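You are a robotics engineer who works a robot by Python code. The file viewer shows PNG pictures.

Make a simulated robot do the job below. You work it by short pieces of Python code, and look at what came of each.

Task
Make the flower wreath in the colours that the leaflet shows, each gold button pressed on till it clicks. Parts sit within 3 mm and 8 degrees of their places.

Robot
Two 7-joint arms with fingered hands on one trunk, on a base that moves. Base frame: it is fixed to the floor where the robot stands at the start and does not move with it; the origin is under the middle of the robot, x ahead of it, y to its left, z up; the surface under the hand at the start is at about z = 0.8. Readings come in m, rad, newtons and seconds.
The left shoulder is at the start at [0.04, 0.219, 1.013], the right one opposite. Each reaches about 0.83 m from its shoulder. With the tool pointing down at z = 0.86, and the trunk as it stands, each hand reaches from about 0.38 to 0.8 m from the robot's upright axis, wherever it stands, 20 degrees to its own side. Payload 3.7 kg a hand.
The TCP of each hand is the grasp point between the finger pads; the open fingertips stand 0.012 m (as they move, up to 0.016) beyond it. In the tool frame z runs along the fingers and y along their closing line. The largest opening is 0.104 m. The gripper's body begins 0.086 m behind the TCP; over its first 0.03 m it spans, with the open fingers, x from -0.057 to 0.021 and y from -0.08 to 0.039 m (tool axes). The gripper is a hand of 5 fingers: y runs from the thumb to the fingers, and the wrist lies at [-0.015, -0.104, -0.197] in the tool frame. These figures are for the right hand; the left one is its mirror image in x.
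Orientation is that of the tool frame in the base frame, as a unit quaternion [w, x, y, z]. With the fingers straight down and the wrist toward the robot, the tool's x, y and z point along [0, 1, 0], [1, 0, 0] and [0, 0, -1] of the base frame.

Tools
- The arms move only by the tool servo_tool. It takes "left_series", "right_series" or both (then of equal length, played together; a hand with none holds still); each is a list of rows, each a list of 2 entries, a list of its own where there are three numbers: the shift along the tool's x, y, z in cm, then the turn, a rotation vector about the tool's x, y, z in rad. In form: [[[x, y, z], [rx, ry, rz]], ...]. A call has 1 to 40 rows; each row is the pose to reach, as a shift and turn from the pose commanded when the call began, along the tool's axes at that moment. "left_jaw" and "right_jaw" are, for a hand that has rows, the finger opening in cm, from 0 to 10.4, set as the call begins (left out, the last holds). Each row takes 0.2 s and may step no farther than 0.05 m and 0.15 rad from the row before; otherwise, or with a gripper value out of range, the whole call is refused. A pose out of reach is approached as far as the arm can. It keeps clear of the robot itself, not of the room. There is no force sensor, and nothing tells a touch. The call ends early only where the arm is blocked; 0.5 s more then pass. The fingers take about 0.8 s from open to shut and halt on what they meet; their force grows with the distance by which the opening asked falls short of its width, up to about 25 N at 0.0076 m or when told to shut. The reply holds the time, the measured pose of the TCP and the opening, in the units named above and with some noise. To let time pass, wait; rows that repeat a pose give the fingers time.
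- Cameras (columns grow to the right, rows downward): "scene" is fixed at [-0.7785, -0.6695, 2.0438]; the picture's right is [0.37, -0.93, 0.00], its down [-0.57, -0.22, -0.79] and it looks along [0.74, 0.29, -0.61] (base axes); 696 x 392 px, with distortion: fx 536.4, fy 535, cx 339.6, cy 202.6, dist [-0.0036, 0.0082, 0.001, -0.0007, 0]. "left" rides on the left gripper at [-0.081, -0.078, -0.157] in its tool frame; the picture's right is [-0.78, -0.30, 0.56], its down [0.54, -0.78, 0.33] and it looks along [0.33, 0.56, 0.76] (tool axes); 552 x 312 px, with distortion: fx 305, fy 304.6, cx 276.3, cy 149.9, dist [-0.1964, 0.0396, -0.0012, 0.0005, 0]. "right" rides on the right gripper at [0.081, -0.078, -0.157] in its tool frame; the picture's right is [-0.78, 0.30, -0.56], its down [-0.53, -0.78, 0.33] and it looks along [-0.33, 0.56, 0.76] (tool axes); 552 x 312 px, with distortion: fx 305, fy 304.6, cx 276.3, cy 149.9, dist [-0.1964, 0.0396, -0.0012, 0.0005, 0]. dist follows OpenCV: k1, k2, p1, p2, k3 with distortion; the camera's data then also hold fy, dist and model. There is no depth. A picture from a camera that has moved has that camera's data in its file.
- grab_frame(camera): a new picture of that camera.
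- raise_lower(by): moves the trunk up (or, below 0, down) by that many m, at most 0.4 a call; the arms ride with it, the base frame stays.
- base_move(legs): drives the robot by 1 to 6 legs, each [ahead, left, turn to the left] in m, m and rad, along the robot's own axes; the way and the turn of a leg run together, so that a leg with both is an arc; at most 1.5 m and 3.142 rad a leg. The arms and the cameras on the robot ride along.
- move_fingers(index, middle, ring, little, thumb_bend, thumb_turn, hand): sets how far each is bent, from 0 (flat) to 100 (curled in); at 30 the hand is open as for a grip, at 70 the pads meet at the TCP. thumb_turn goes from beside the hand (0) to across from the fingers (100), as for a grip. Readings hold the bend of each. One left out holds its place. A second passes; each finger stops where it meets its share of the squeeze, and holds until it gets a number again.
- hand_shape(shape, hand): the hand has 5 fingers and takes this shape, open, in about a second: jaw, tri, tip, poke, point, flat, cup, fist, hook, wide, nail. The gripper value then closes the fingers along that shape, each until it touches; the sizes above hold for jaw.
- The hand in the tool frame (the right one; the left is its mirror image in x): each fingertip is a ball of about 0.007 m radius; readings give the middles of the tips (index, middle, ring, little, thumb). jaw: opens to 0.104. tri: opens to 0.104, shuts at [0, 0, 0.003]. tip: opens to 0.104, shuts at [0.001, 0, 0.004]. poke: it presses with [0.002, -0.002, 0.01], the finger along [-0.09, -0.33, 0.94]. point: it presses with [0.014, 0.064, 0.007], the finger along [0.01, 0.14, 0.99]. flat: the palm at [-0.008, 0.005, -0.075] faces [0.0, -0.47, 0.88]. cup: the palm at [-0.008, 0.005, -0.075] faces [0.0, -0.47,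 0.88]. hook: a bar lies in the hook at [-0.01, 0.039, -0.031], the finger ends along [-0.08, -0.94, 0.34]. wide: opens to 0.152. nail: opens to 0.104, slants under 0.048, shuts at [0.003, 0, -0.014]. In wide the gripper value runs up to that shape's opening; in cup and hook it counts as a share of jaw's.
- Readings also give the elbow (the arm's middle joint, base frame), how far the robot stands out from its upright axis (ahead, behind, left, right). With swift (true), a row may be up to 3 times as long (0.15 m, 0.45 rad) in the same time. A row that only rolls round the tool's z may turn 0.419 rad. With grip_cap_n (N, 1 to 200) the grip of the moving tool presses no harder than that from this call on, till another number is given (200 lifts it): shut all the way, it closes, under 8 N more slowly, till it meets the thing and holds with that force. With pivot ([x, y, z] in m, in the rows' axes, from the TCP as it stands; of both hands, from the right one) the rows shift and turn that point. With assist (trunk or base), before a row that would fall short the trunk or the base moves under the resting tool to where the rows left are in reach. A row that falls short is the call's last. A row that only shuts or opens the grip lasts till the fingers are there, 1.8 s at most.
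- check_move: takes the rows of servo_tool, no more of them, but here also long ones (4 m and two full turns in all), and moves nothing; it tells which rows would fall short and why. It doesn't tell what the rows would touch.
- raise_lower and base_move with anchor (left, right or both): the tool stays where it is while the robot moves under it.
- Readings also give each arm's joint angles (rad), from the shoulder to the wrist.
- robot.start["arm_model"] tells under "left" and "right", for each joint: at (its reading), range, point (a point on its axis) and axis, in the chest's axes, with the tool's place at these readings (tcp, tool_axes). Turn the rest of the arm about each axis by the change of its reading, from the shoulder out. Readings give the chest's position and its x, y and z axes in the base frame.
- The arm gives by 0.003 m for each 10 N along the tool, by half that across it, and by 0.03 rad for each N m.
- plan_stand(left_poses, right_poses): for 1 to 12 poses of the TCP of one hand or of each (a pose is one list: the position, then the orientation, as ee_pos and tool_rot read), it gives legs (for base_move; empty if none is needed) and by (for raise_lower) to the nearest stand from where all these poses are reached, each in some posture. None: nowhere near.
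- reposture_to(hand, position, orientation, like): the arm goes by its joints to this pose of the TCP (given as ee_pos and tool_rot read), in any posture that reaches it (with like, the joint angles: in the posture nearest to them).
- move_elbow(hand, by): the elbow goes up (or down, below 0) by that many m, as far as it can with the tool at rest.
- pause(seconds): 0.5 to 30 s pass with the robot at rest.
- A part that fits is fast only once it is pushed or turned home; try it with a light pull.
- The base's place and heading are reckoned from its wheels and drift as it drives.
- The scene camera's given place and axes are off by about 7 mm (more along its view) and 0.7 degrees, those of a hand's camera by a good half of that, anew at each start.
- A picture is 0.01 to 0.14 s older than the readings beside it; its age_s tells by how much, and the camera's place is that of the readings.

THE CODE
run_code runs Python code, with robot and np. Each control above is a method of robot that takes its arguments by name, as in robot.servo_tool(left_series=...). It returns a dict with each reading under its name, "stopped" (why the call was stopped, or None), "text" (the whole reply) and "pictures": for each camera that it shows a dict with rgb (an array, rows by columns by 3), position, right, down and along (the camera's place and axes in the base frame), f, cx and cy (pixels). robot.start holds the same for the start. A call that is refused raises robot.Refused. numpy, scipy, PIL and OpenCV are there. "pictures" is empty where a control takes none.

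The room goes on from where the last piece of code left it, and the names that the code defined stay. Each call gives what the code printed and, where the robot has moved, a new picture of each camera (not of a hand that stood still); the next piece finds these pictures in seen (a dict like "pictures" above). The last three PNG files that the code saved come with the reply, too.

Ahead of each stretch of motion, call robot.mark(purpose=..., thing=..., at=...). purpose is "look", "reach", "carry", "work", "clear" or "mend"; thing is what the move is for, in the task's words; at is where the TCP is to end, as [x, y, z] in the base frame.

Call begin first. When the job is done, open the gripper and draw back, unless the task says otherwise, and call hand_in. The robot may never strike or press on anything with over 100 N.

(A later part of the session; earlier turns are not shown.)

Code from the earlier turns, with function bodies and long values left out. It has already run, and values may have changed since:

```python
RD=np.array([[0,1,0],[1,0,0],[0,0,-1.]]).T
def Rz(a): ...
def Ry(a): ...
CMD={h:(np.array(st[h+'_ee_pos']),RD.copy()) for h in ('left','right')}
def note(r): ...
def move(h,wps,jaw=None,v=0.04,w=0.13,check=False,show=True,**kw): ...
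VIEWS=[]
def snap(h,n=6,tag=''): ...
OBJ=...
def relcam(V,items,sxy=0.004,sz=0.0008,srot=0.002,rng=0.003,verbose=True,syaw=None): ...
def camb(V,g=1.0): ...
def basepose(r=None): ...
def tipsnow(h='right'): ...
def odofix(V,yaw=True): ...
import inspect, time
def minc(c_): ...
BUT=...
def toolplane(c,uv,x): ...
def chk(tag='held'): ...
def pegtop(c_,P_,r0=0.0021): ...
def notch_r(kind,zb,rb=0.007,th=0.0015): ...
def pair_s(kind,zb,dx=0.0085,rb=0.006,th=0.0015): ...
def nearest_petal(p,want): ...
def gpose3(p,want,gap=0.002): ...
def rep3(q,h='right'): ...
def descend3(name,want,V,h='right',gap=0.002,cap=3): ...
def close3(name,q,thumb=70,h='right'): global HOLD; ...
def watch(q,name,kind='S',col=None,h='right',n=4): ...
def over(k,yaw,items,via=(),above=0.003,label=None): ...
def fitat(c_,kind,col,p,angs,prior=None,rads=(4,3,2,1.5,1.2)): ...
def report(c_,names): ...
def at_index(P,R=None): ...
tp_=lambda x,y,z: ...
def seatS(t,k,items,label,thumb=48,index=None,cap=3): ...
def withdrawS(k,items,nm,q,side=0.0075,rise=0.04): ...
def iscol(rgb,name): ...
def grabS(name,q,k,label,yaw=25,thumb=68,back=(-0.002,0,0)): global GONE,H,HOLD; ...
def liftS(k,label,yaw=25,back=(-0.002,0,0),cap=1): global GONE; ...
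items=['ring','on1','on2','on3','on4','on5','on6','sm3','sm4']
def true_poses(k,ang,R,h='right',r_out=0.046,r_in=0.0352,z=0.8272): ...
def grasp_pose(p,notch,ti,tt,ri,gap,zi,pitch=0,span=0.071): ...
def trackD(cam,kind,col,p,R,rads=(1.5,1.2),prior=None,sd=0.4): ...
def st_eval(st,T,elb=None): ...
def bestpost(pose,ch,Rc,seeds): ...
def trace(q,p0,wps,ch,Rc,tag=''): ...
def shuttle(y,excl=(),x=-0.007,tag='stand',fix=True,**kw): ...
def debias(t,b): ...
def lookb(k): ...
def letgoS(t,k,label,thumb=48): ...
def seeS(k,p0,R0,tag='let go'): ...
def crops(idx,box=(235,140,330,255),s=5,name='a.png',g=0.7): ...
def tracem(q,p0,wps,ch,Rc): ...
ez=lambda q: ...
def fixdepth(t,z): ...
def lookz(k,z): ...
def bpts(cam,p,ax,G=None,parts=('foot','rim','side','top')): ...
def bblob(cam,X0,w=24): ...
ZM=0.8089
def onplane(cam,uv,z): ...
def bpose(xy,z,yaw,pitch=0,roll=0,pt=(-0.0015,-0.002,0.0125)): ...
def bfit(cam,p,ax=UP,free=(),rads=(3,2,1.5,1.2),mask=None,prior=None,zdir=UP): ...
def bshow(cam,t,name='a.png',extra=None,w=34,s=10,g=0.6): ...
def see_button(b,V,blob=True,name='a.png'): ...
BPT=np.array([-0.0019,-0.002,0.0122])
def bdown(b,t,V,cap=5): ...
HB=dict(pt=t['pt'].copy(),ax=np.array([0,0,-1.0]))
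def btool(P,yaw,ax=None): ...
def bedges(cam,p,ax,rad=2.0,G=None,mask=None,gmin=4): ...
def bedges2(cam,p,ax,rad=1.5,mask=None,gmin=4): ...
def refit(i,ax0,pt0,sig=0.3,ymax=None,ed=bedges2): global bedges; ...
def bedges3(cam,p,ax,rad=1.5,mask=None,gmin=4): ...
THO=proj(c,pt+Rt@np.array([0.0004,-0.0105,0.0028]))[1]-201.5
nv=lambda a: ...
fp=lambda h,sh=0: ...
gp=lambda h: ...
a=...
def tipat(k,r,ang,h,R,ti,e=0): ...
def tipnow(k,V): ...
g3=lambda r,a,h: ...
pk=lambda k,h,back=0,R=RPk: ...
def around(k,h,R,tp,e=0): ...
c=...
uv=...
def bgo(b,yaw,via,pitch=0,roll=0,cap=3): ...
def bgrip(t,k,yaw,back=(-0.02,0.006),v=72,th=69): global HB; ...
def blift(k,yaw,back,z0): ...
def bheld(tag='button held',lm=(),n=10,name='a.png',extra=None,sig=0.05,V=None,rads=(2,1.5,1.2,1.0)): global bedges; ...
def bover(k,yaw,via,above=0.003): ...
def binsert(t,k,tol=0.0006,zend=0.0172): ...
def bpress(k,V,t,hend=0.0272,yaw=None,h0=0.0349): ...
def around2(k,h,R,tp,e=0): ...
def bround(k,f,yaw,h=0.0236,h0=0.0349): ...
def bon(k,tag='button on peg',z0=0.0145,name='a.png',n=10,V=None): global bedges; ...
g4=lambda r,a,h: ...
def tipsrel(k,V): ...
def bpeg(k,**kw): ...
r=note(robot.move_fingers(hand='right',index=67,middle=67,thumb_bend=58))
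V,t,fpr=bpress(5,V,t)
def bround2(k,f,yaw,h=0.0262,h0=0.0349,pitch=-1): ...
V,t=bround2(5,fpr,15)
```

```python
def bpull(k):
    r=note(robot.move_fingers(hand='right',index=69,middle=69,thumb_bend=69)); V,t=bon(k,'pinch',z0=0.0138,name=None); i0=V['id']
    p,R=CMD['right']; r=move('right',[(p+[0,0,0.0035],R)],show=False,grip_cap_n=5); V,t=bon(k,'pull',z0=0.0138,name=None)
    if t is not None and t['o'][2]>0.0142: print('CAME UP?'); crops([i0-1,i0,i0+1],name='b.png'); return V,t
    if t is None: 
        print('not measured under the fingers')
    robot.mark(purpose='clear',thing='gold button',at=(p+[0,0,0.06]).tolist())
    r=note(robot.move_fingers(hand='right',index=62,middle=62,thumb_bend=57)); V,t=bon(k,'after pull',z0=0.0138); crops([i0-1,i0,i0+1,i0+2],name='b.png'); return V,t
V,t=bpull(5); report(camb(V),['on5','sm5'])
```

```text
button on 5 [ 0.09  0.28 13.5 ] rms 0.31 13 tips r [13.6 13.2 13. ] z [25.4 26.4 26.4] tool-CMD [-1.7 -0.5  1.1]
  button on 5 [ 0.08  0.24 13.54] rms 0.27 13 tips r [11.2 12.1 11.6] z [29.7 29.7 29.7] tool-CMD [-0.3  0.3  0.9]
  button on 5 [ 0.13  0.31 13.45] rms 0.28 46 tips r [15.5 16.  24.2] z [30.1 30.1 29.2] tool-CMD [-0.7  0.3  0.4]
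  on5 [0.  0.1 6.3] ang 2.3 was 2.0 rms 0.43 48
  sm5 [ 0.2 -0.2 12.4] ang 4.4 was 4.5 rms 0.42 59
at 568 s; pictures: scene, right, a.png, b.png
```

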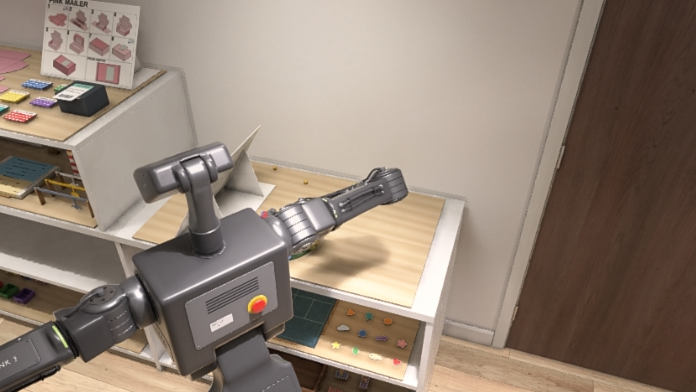

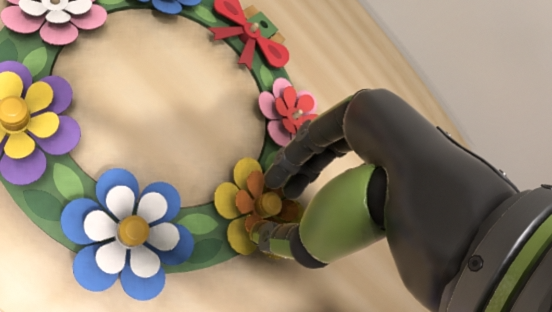

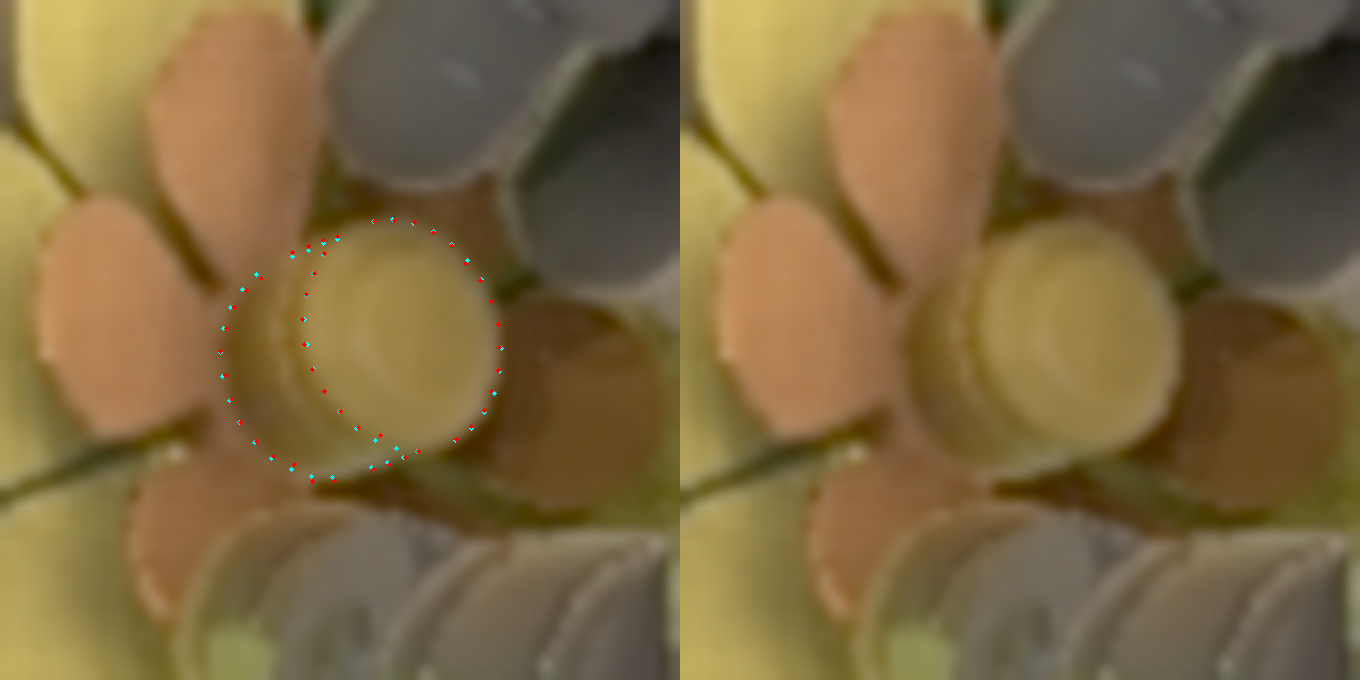

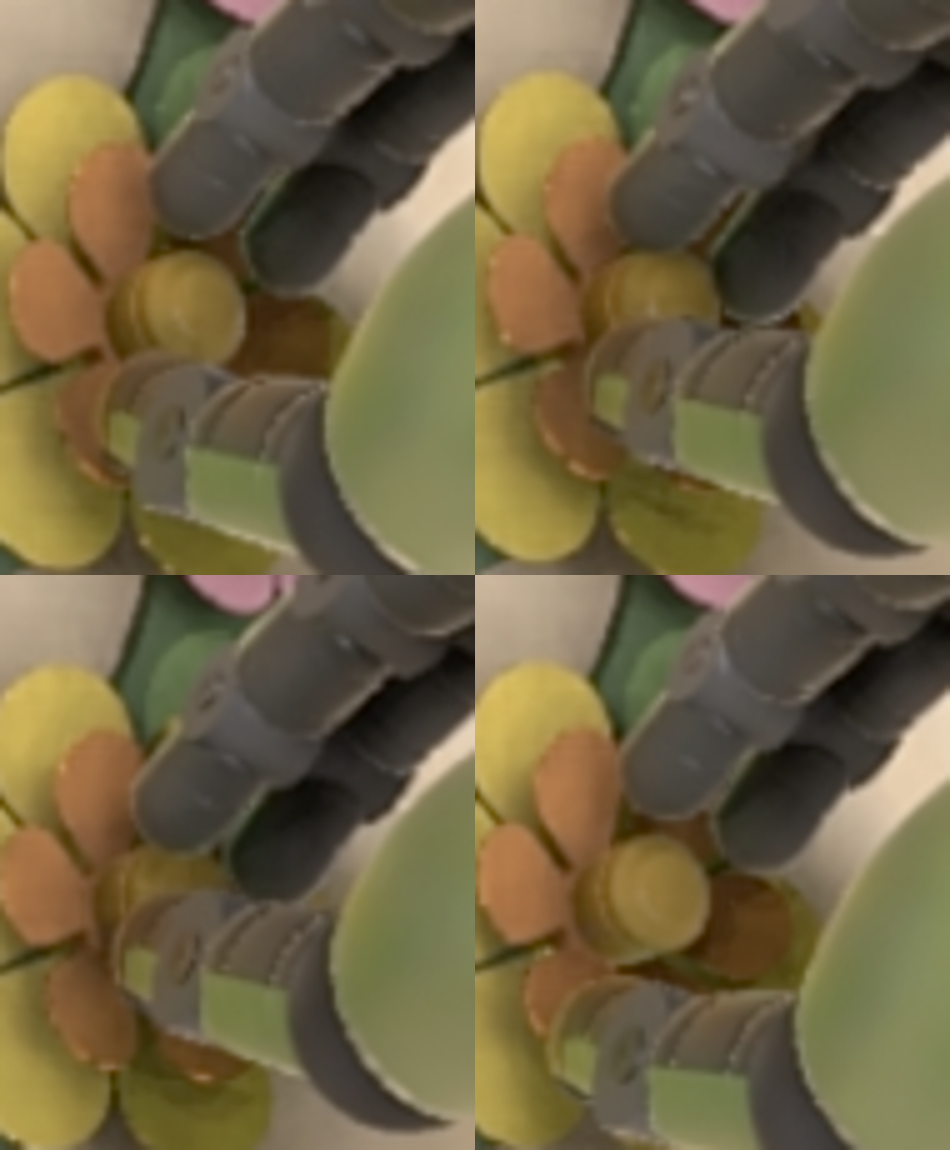

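```python
p,R=CMD['right']; G=bpose(BUT['b4'],ZM,15,0,pt=BPT)
robot.mark(purpose='clear',thing='gold button',at=[0.475,-0.075,0.895])
r=move('right',[(p+[0,0,0.012],R),(np.array([0.475,-0.075,0.895]),G[1])],grip_cap_n=200,show=False)
V,t=bon(5,'risen',z0=0.0135,name=None); report(camb(V),['on5','sm5','on6','sm6'])
robot.mark(purpose='reach',thing='gold button',at=G[0].tolist())
V=shuttle(0.04,x=-0.009,tag='stand b4'); relcam(V,items,sxy=0.02,syaw=0.01,rng=0.02); print(basepose(),tipsnow()[[0,1,4]].round(4).tolist())
```

```text
button on 5 [ 0.19  0.29 13.53] rms 0.28 46 tips r [31.9 40.4 22. ] z [74.2 74.3 75.3] tool-CMD [-0.7 -0.1  1.5]
  on5 [-0.   0.   6.6] ang 2.2 was 2.0 rms 0.25 67
  sm5 [ 0.4 -0.1 12.3] ang 4.2 was 4.5 rms 0.46 102
  on6 [0.2 0.3 6.3] ang -0.8 was -0.7 rms 0.33 64
  sm6 [ 0.3  0.2 12.4] ang 1.9 was 2.0 rms 0.32 113
t 571.2 stopped None base [-0.0072, 0.0392, 1.01] chest [-0.0041, 0.0448, 1.2165]
  right [0.58680174 0.09650678 0.8964    ] err mm [1.2 4.  1.4] rot err [-0.003 -0.     0.005] w 0.0292 elbow [0.475, -0.2045, 1.2326] q [0.616, 1.665, -1.14, 2.176, 0.586, -1.063, 1.691]
right rebase n 9 res 0.0004 vs CMD [1.2 4.2 1.5] [-0.0012 -0.0018  0.0036] vs measured [-0.1  0.2  0.1] [ 0.0016 -0.0014 -0.0009]
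  landmarks [('ring', 40), ('on1', 66), ('on2', 30), ('sm1', 114), ('sm2', 52)] rms 0.3 d [-4.5 -2.8 -0.1 -0.8  0.8  2.4]
[-0.0072  0.0392  1.01  ] [[0.0056, 0.0179, 0.005], [-0.0108, 0.0175, 0.0041], [0.0001, -0.0262, 0.004]]
at 571 s; pictures: scene, right, left
```

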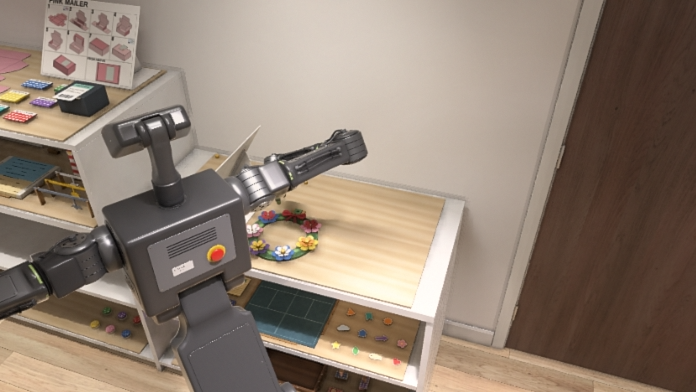

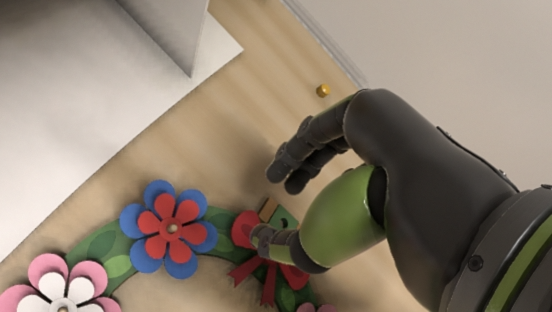

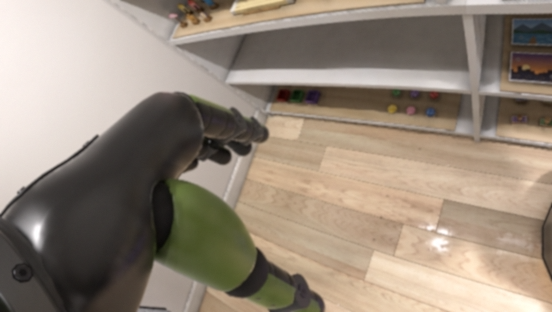

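```python
odofix(V,yaw=False)
c=camb(V); uv,a=bblob(c,np.r_[BUT['b5'],ZM+0.0065],w=20); print('b5',uv,a,onplane(c,uv,ZM+0.0068).round(4))
V,t=bgo('b4',15,[],cap=5)
```

```text
ODO [0.0016 0.0005 0.    ] -0.234
Traceback (most recent call last):
  File "code419", line 2, in <module>
    c=camb(V); uv,a=bblob(c,np.r_[BUT['b5'],ZM+0.0065],w=20); print('b5',uv,a,onplane(c,uv,ZM+0.0068).round(4))
               ^^^^
TypeError: cannot unpack non-iterable NoneType object
at 571 s; pictures: none, as the robot has not moved
```

```python
V,t=bgo('b4',15,[],cap=5)
```

```text
right err 0.0001 {'leaf': 0.072, 'wall': 0.046, 'box': 0.457, 'body': 0.206, 'table': 0.104, 'cam': 0.059} q [ 0.73  1.21 -1.05  1.02  1.   -0.67  0.8 ] elbow [ 0.499 -0.114  1.128]
t 573.0 stopped None base [-0.0073, 0.0391, 1.01] chest [-0.0047, 0.0455, 1.2157]
  right [0.80609541 0.09926005 0.8443    ] err mm [ 0.7 -1.1  1.2] rot err [0.001 0.002 0.001] w 0.0293 elbow [0.499, -0.1202, 1.1387] q [0.733, 1.253, -1.011, 1.087, 1.0, -0.719, 0.799]
  tips [[0.0061, 0.018, 0.0046], [-0.0116, 0.0183, 0.0046], [-0.0005, -0.0263, 0.0036]]
   b4 [0.8069 0.0959 0.8089] moved [ 1.9 -2.1] rms 0.35 44 in tool [-3.9 -0.1 34.6] free z 1.3 T-CMD [ 0.7 -0.6  0.4]
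   b4 [0.8069 0.0967 0.8089] moved [0.  0.8] rms 0.28 28 in tool [-2.5 -1.  11.9] free z 0.8 T-CMD [-0.4  0.5  0.1]
at 574 s; pictures: scene, right, a.png
```

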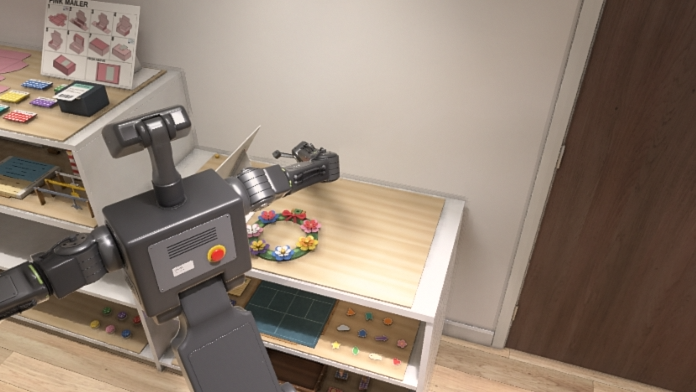

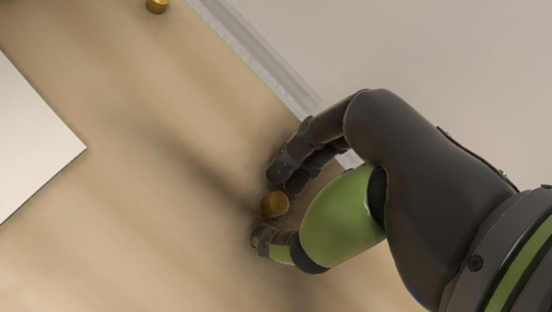

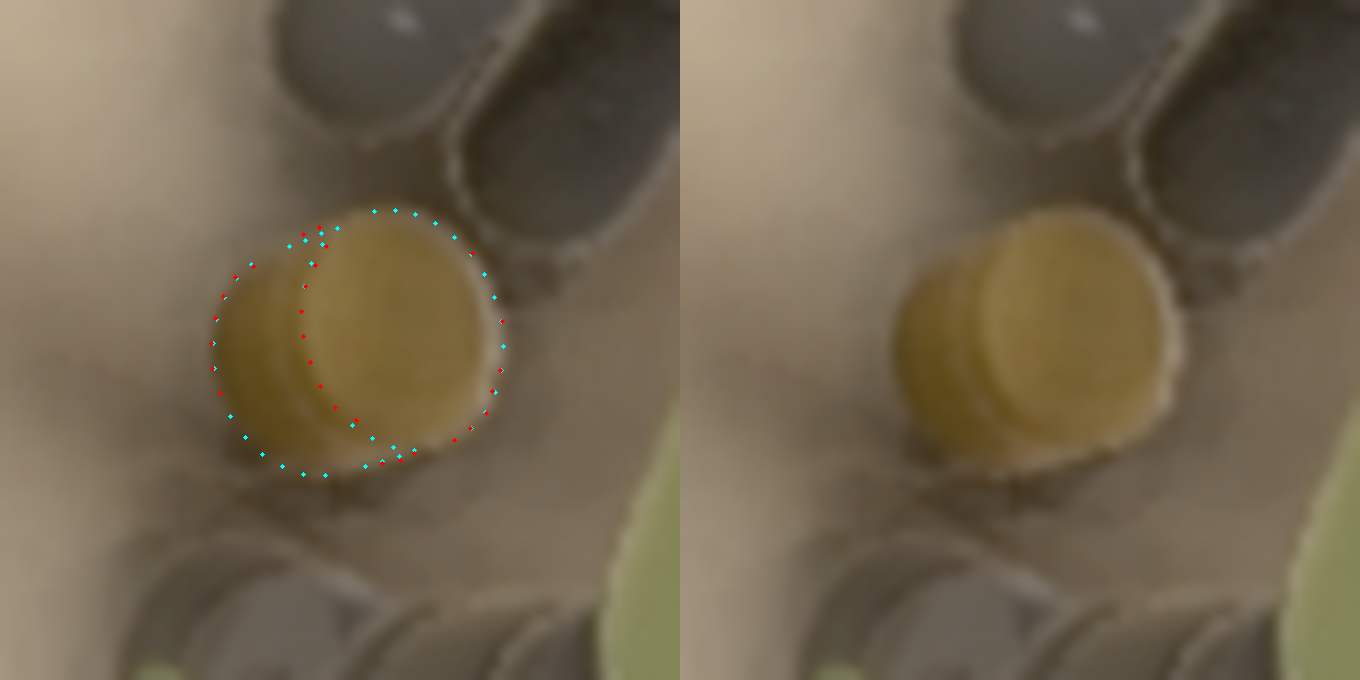

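```python
Vb4=V
V,t=bgrip(t,6,15,back=(-0.02,-0.008),v=67,th=72)
```

```text
in tool [-1.76 -1.9  11.88] axis [-0.002  0.017 -1.   ] world [0.018 0.004] rms 0.24 36 | tips r [14.7 15.6 21. ] h [8.  8.1 7.5] [67.0, 67.0, 100.0, 100.0, 65.0, 100.0] t 575.4
    [[0.0054, 0.0111, 0.0041], [-0.0111, 0.0107, 0.0041], [-0.0041, -0.0226, 0.0041]]
NOT YET CLOSED
at 576 s; pictures: scene, right, b.png
```

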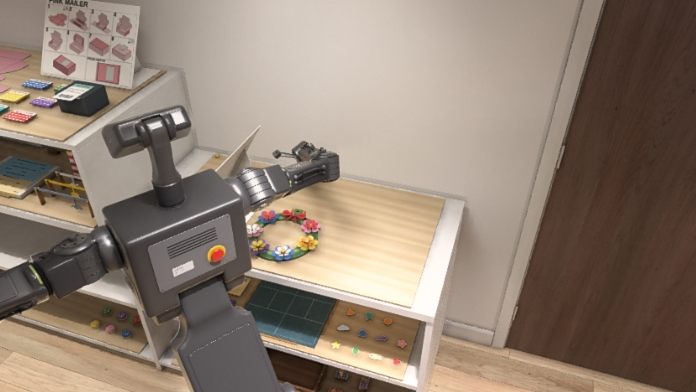

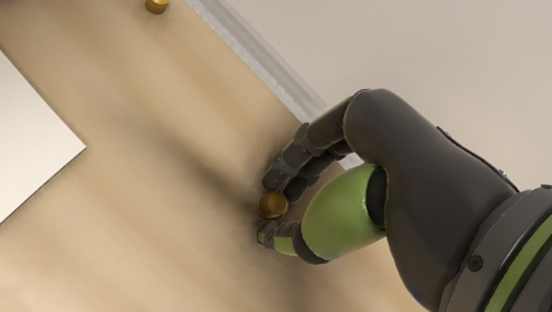

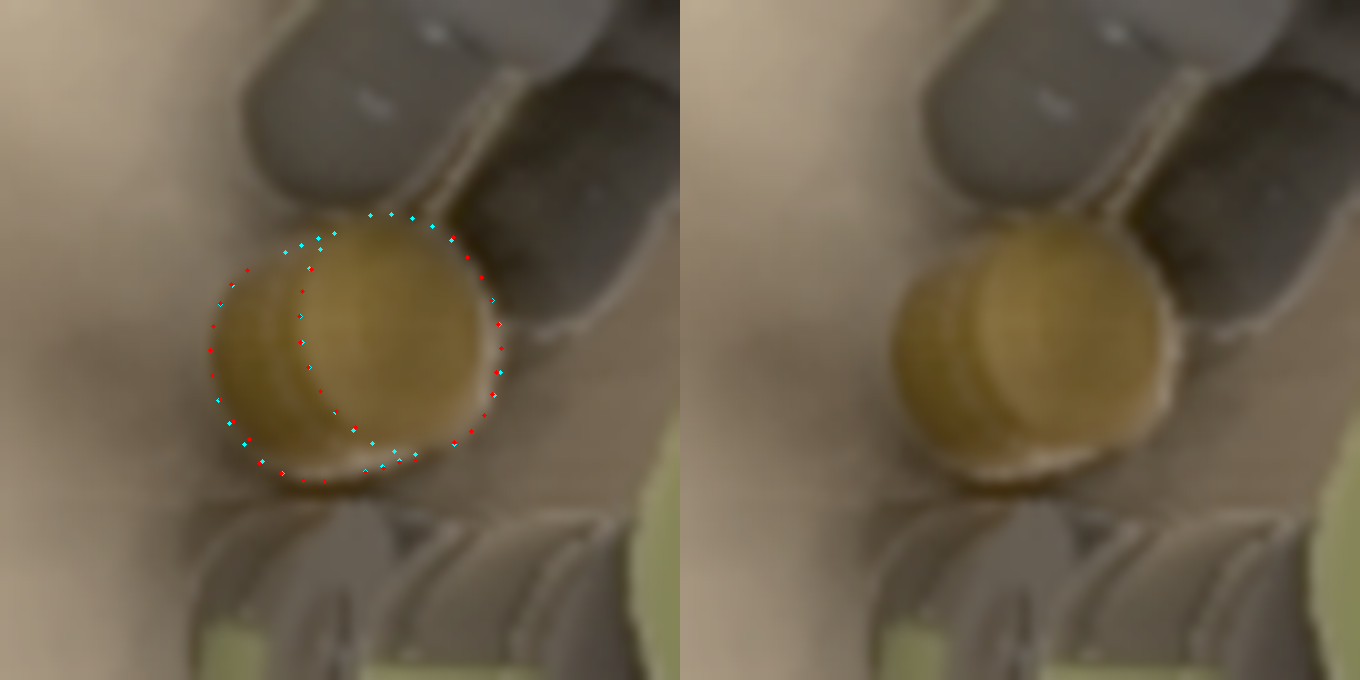

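```python
p,R=CMD['right']; r=move('right',[(p+[0,0,0.0007],R),(p+[0,0,0.0011],R)],show=False); HB['pt'][2]+=0.001
V,t=bheld('grip',rads=(3,2,1.5,1.2,1.0)); print(V['tips'].round(4).tolist())
```

```text
in tool [-2.23 -2.83 12.88] axis [-0.007  0.007 -1.   ] world [ 0.011 -0.003] rms 0.37 38 | tips r [15.1 16.1 19.6] h [8.4 8.5 8.2] [68.0, 67.0, 100.0, 100.0, 65.0, 100.0] t 576.3
[[0.0056, 0.0101, 0.0046], [-0.0111, 0.0107, 0.0046], [-0.0031, -0.0224, 0.0046]]
at 576 s; pictures: scene, a.png
```

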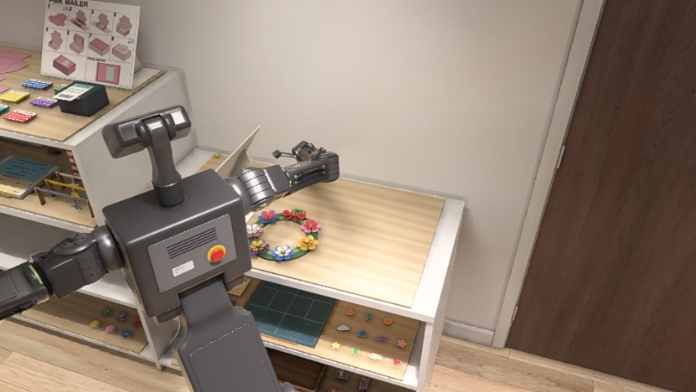

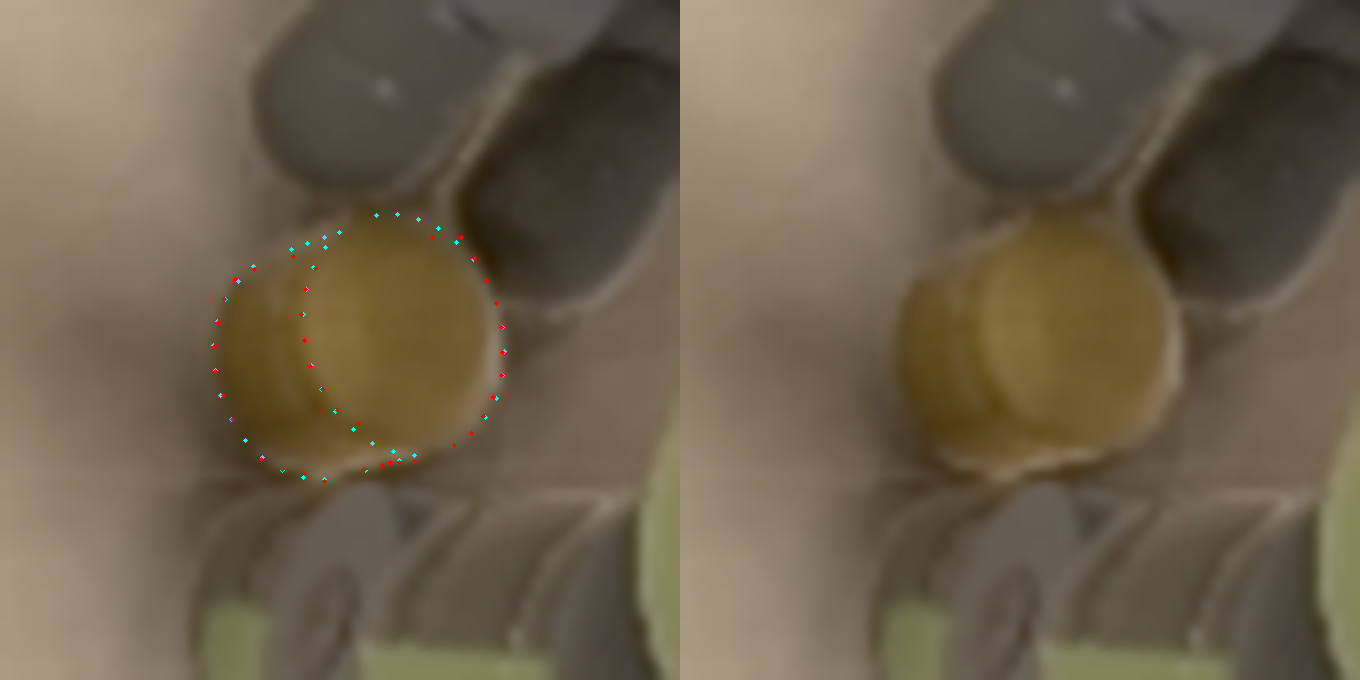

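```python
print('T-CMD',[((camb(v)['tool'][0]-v['cmd'][0])*1000).round(1) for v in VIEWS[-3:]])
p,R=CMD['right']; r=move('right',[(p+[0,0,0.0013],R)],show=False); HB['pt'][2]+=0.0012; print(r['right_bend'],r['right_fingertips'][4])
if r['right_fingertips'][4][1]<-0.0185: r=note(robot.move_fingers(hand='right',thumb_bend=72))
V,t=bheld('grip',rads=(3,2,1.5,1.2,1.0)); print(V['tips'].round(4).tolist(),((t['tool'][0]-V['cmd'][0])*1000).round(1))
```

```text
T-CMD [array([-0.4,  0.5,  0.1]), array([-0.8, -0.7,  0.6]), array([ 0.2, -0. ,  0.5])]
[68.0, 67.0, 100.0, 100.0, 66.0, 100.0] [-0.0029, -0.0205, 0.0041]
  in tool [-1.3   1.37 14.06] axis [ 0.026  0.065 -0.998] world [0.057 0.043] rms 0.16 20 | tips r [13.2 13.3 15.4] h [9.5 9.8 9.5] [65.0, 67.0, 100.0, 100.0, 66.0, 100.0] t 578.9
[[0.0058, 0.0132, 0.0056], [-0.0111, 0.0107, 0.0046], [-0.0004, -0.0133, 0.0036]] [ 0.5 -0.1  0. ]
at 579 s; pictures: scene, right, a.png
```

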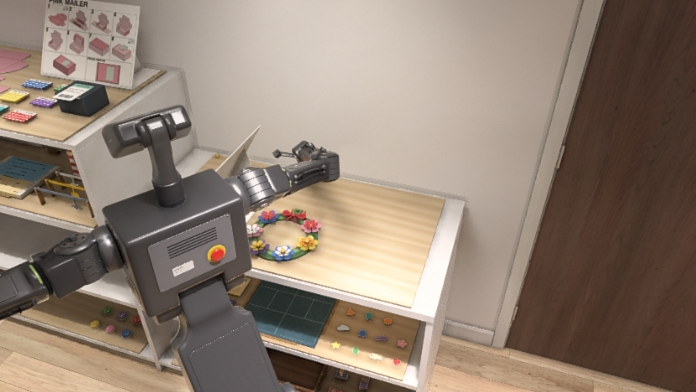

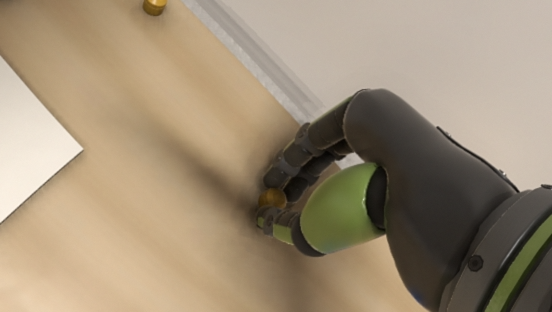

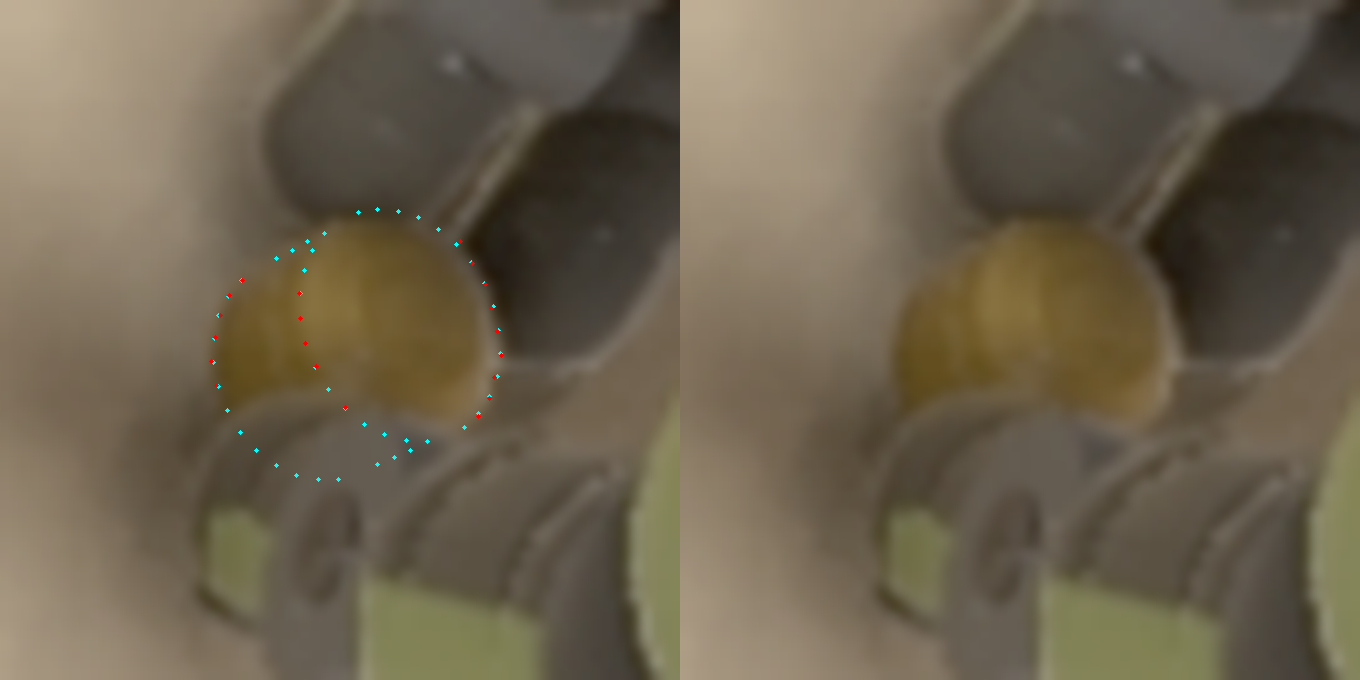

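```python
BPT=np.array([-0.0019,-0.0015,0.0142])
HB.update(pt=t['pt'],ax=t['axt']); z0=V['tips'][:,2]@[0.25,0.25,0.5]
V,t=blift(6,15,(-0.02,-0.008),z0); crops([V['id']-2,V['id']-1,V['id']],box=(248,175,298,225),s=9,name='b.png',g=0.6)
```

```text
in tool [-1.33  1.38 13.95] axis [ 0.102  0.149 -0.984] world [0.117 0.139] rms 0.5 24 | tips r [11.8 13.  16.6] h [10.7  9.6  8.1] [65.0, 67.0, 100.0, 100.0, 66.0, 100.0] t 580.5
    [[0.006, 0.0128, 0.0056], [-0.011, 0.0102, 0.0046], [-0.0003, -0.0138, 0.0036]]
at 581 s; pictures: scene, right, a.png, b.png
```

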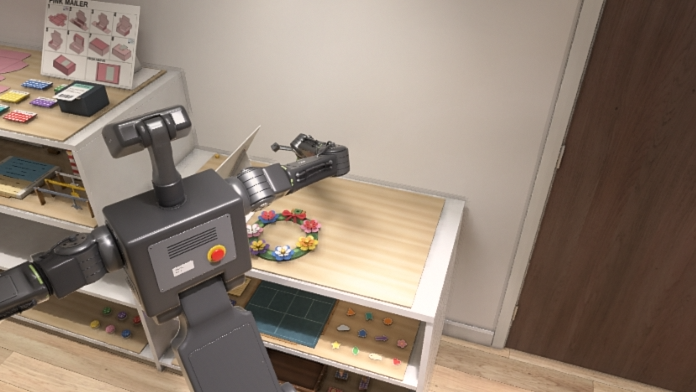

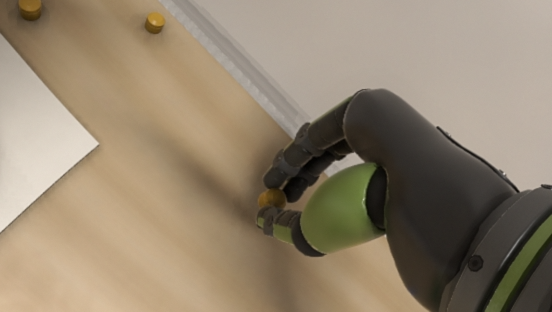

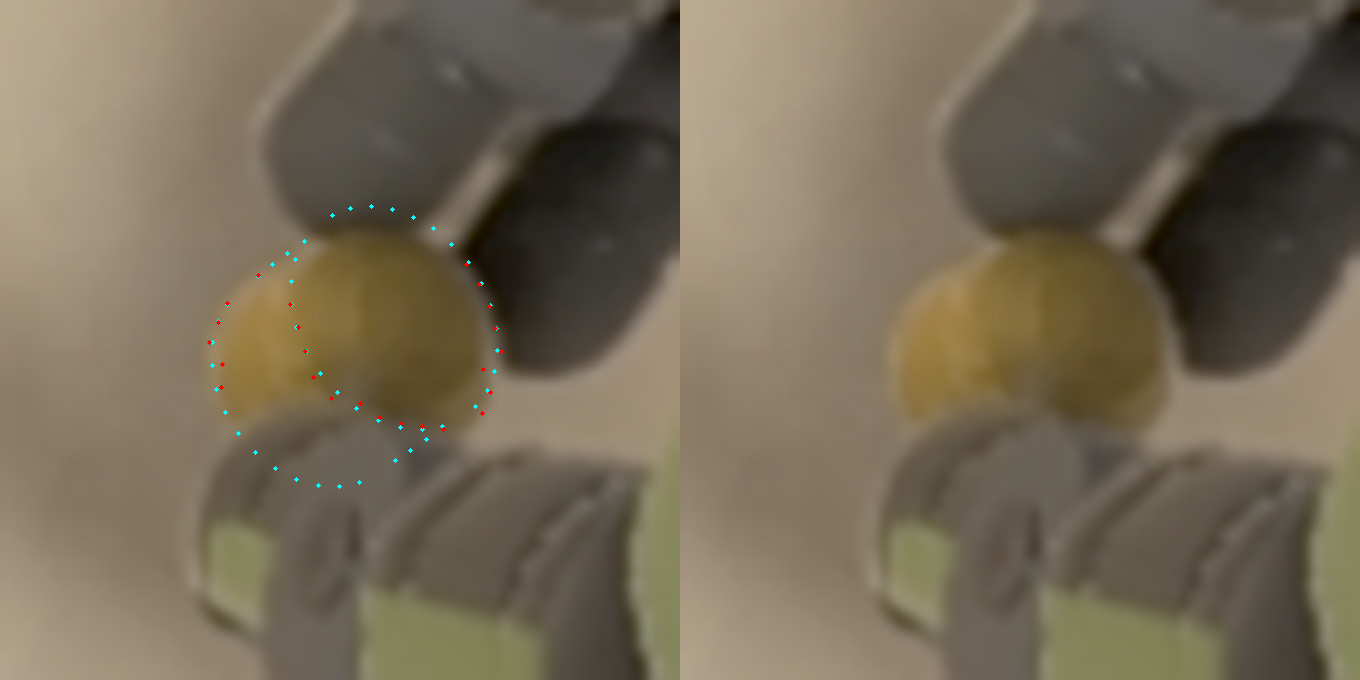

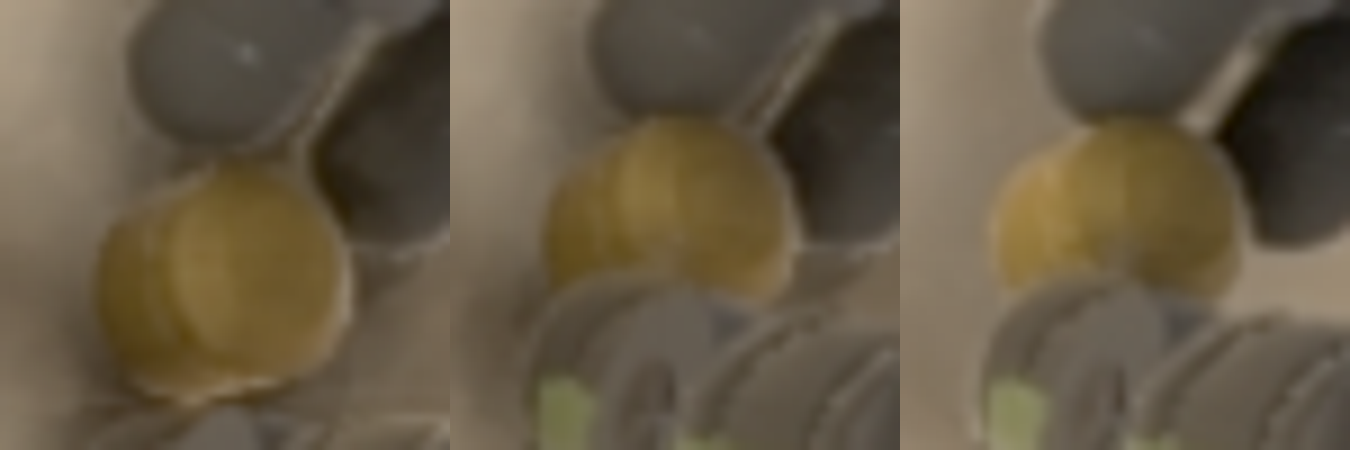

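```python
Vb56=V
HB.update(pt=np.array([-0.0013,0.0014,0.0140]),ax=nv(np.array([0.02,0.045,-1.0]))); print(THO)
V,t=bover(6,15,[])
```

```text
12.133601172952467
right err 0.0001 {'leaf': 0.105, 'wall': 0.101, 'box': 0.485, 'body': 0.213, 'table': 0.12, 'cam': 0.059} q [ 0.57  1.88 -1.67  2.23 -0.12 -0.79  2.29] elbow [ 0.438 -0.241  1.281]
t 583.5 stopped None base [-0.0072, 0.0391, 1.01] chest [-0.005, 0.0437, 1.2168]
  right [ 0.54233534 -0.03746487  0.8551    ] err mm [-1.4  1.1 -0.2] rot err [-0.002  0.003  0.002] w 0.0114 elbow [0.4291, -0.2487, 1.2909] q [0.649, 1.936, -1.702, 2.274, -0.063, -0.773, 2.213]
  landmarks [('ring', 64), ('on1', 66), ('on5', 23), ('on6', 45), ('sm6', 56), ('sm1', 113), ('sm5', 17)] rms 0.32 d [-0.2 -0.7  0.5 -0.   0.4 -1. ]
  in tool [-1.48  1.31 14.  ] axis [ 0.015  0.042 -0.999] world [ 0.002 -0.005] rms 0.26 18 | tips r [11.7 13.5 15.1] h [ 9.2  9.3 10.3] [65.0, 67.0, 100.0, 100.0, 66.0, 100.0] t 583.5
  foot-peg [-1.02  0.08 24.12] rigid [-0.98  0.27 24.13] tool-CMD [-0.93  0.28  0.54]
at 584 s; pictures: scene, right, a.png
```

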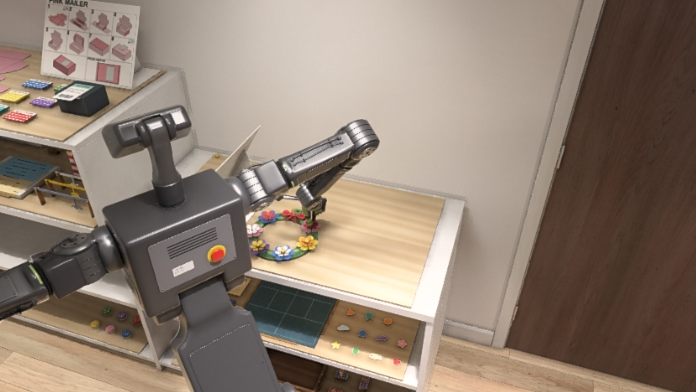

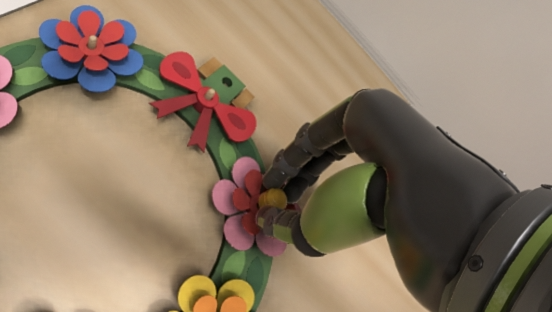

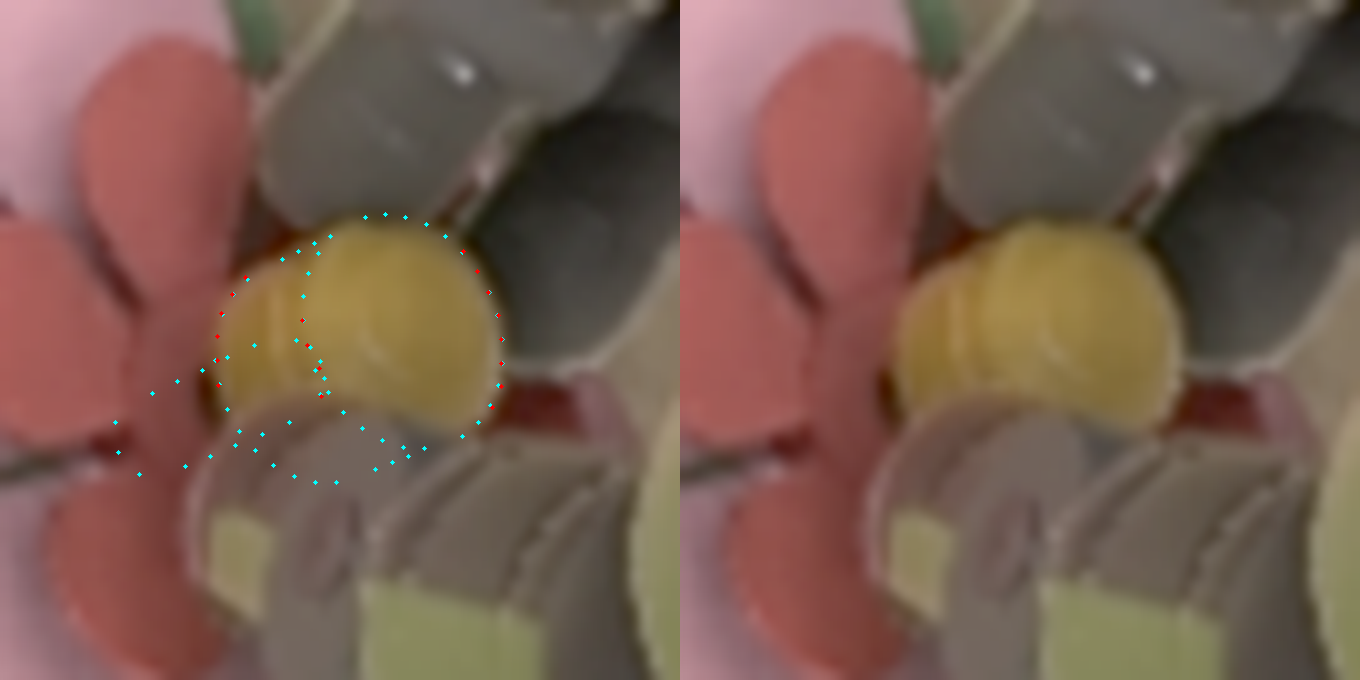

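```python
V,t=binsert(t,6)
```

```text
landmarks [('ring', 64), ('on1', 63), ('on5', 21), ('on6', 46), ('sm6', 59), ('sm1', 114), ('sm5', 17)] rms 0.33 d [ 0.4 -0.7  0.5 -0.1  0.8 -0.7]
  in tool [-1.48  1.34 14.  ] axis [ 0.014  0.052 -0.999] world [ 0.012 -0.002] rms 0.27 18 | tips r [11.6 13.4 15.2] h [ 9.3  9.4 10.1] [65.0, 67.0, 100.0, 100.0, 66.0, 100.0] t 584.2
  foot-peg [ 0.97 -0.55 21.11] rigid [ 0.98 -0.36 21.12] tool-CMD [ 0.06 -0.37  0.36]
  landmarks [('ring', 62), ('on1', 63), ('on5', 22), ('on6', 46), ('sm6', 55), ('sm1', 114), ('sm5', 16)] rms 0.33 d [-0.2 -0.9 -0.1 -0.5  0.6 -1.1]
  in tool [-1.51  1.3  14.  ] axis [ 0.013  0.051 -0.999] world [ 0.01  -0.003] rms 0.25 20 | tips r [12.7 13.2 15.3] h [9.3 9.4 9.2] [65.0, 67.0, 100.0, 100.0, 66.0, 100.0] t 584.7
  foot-peg [-0.58 -0.2  20.63] rigid [-0.54  0.03 20.64] tool-CMD [-0.67 -0.57  0.09]
  landmarks [('ring', 62), ('on1', 65), ('on5', 21), ('on6', 46), ('sm6', 53), ('sm1', 113), ('sm5', 16)] rms 0.33 d [-0.1 -0.2  0.3 -0.5  0.4 -1.1]
  in tool [-1.48  1.31 14.  ] axis [ 0.015  0.053 -0.998] world [ 0.013 -0.002] rms 0.26 17 | tips r [12.4 13.6 14.6] h [9.3 9.4 9.1] [65.0, 67.0, 100.0, 100.0, 66.0, 100.0] t 585.4
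  foot-peg [ 0.89  0.63 20.76] rigid [ 0.93  0.82 20.76] tool-CMD [ 0.23 -0.04  0.22]
  landmarks [('ring', 64), ('on1', 63), ('on5', 21), ('on6', 47), ('sm6', 52), ('sm1', 114), ('sm5', 17)] rms 0.32 d [ 0.2 -0.5  0.1 -0.5  0.6 -0.9]
  in tool [-1.51  1.29 14.  ] axis [ 0.013  0.05  -0.999] world [ 0.01  -0.003] rms 0.26 19 | tips r [12.1 13.2 15.3] h [9.3 9.4 9.2] [65.0, 67.0, 100.0, 100.0, 66.0, 100.0] t 585.8
  foot-peg [-0.3  -0.14 20.25] rigid [-0.25  0.1  20.26] tool-CMD [-0.21 -0.28 -0.29]
  landmarks [('ring', 62), ('on1', 61), ('on5', 21), ('on6', 47), ('sm6', 50), ('sm1', 114), ('sm5', 14)] rms 0.33 d [-0.4 -0.3  0.2 -0.3  0.7 -1. ]
  in tool [-1.62  1.33 14.  ] axis [ 0.02   0.049 -0.999] world [0.007 0.002] rms 0.18 20 | tips r [12.7 13.1 15.3] h [9.3 9.3 9.2] [65.0, 67.0, 100.0, 100.0, 66.0, 100.0] t 586.5
  foot-peg [ 0.65  0.3  17.52] rigid [ 0.64  0.63 17.53] tool-CMD [0.43 0.1  0.04]
ENTERED
at 587 s; pictures: scene, right, a.png
```

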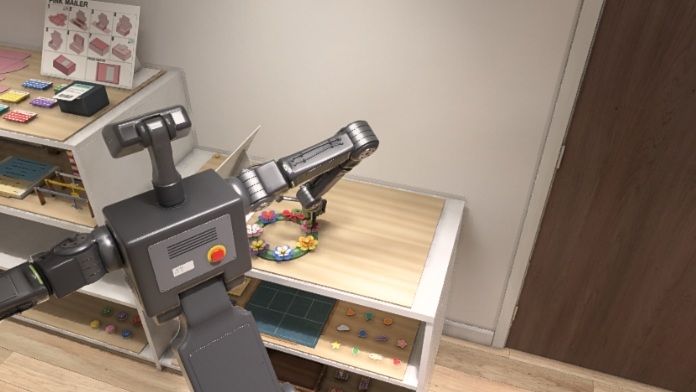

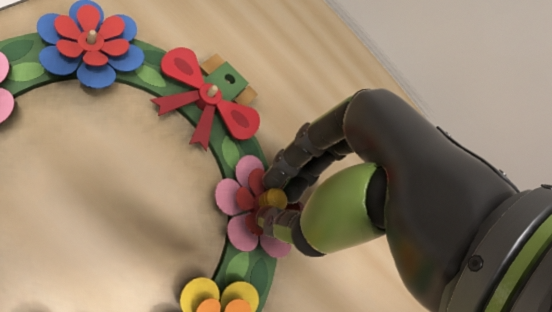

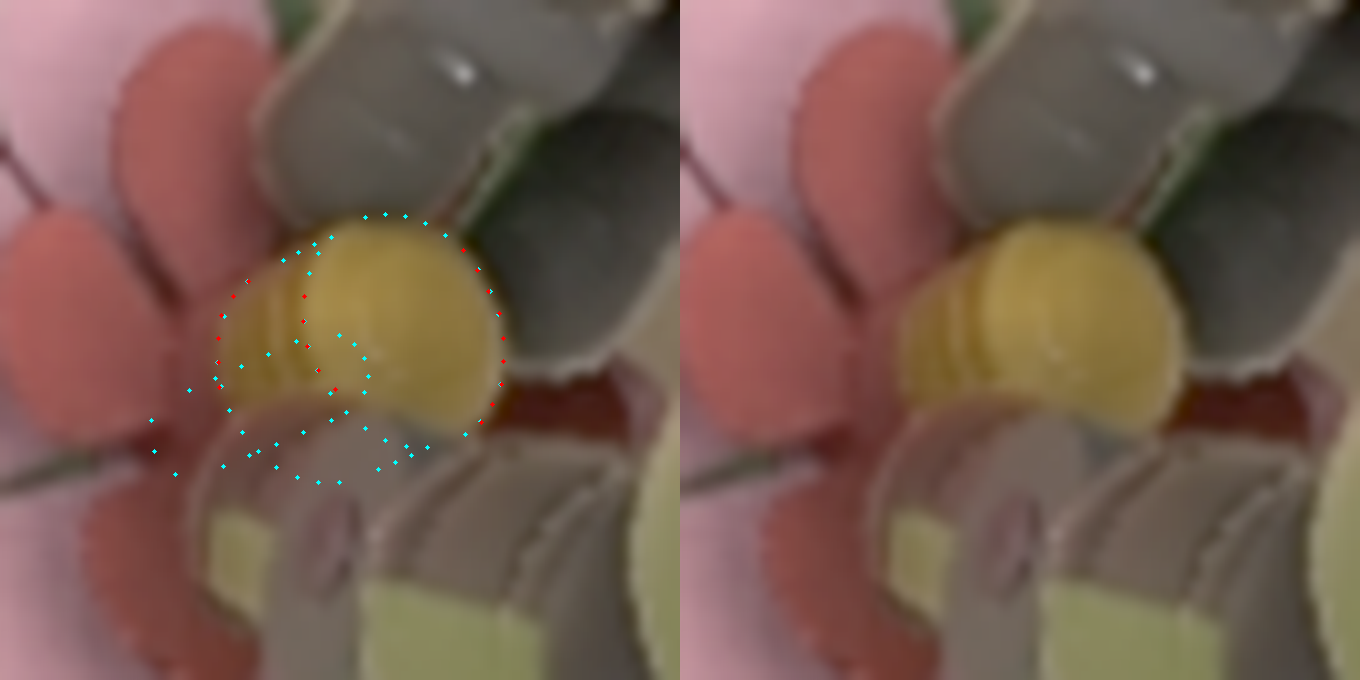

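```python
s=inspect.getsource(binsert).replace('tol=0.0006','tol=0.0009').replace('g=0.9','g=0.55').replace('g=0.7','g=0.45'); exec(s)
r=note(robot.move_fingers(hand='right',index=64,middle=64,thumb_bend=63)); print(r['right_bend'],tipsnow()[[0,1,4]].round(4).tolist())
V,t=bon(6,z0=0.0150); report(camb(V),['on6','sm6'])
```

```text
[64.0, 64.0, 100.0, 100.0, 64.0, 100.0] [[0.0055, 0.0141, 0.0054], [-0.0113, 0.0147, 0.0051], [-0.0004, -0.0176, 0.0039]]
  button on 6 [ 0.15  0.4  14.76] rms 0.24 29 tips r [14.7 16.9 18.7] z [26.8 26.8 26.9] tool-CMD [0.6 0.2 0.1]
  on6 [0.3 0.3 6.4] ang -0.9 was -0.7 rms 0.34 44
  sm6 [ 0.   0.2 12.4] ang 1.8 was 2.0 rms 0.41 49
at 587 s; pictures: scene, right, a.png
```

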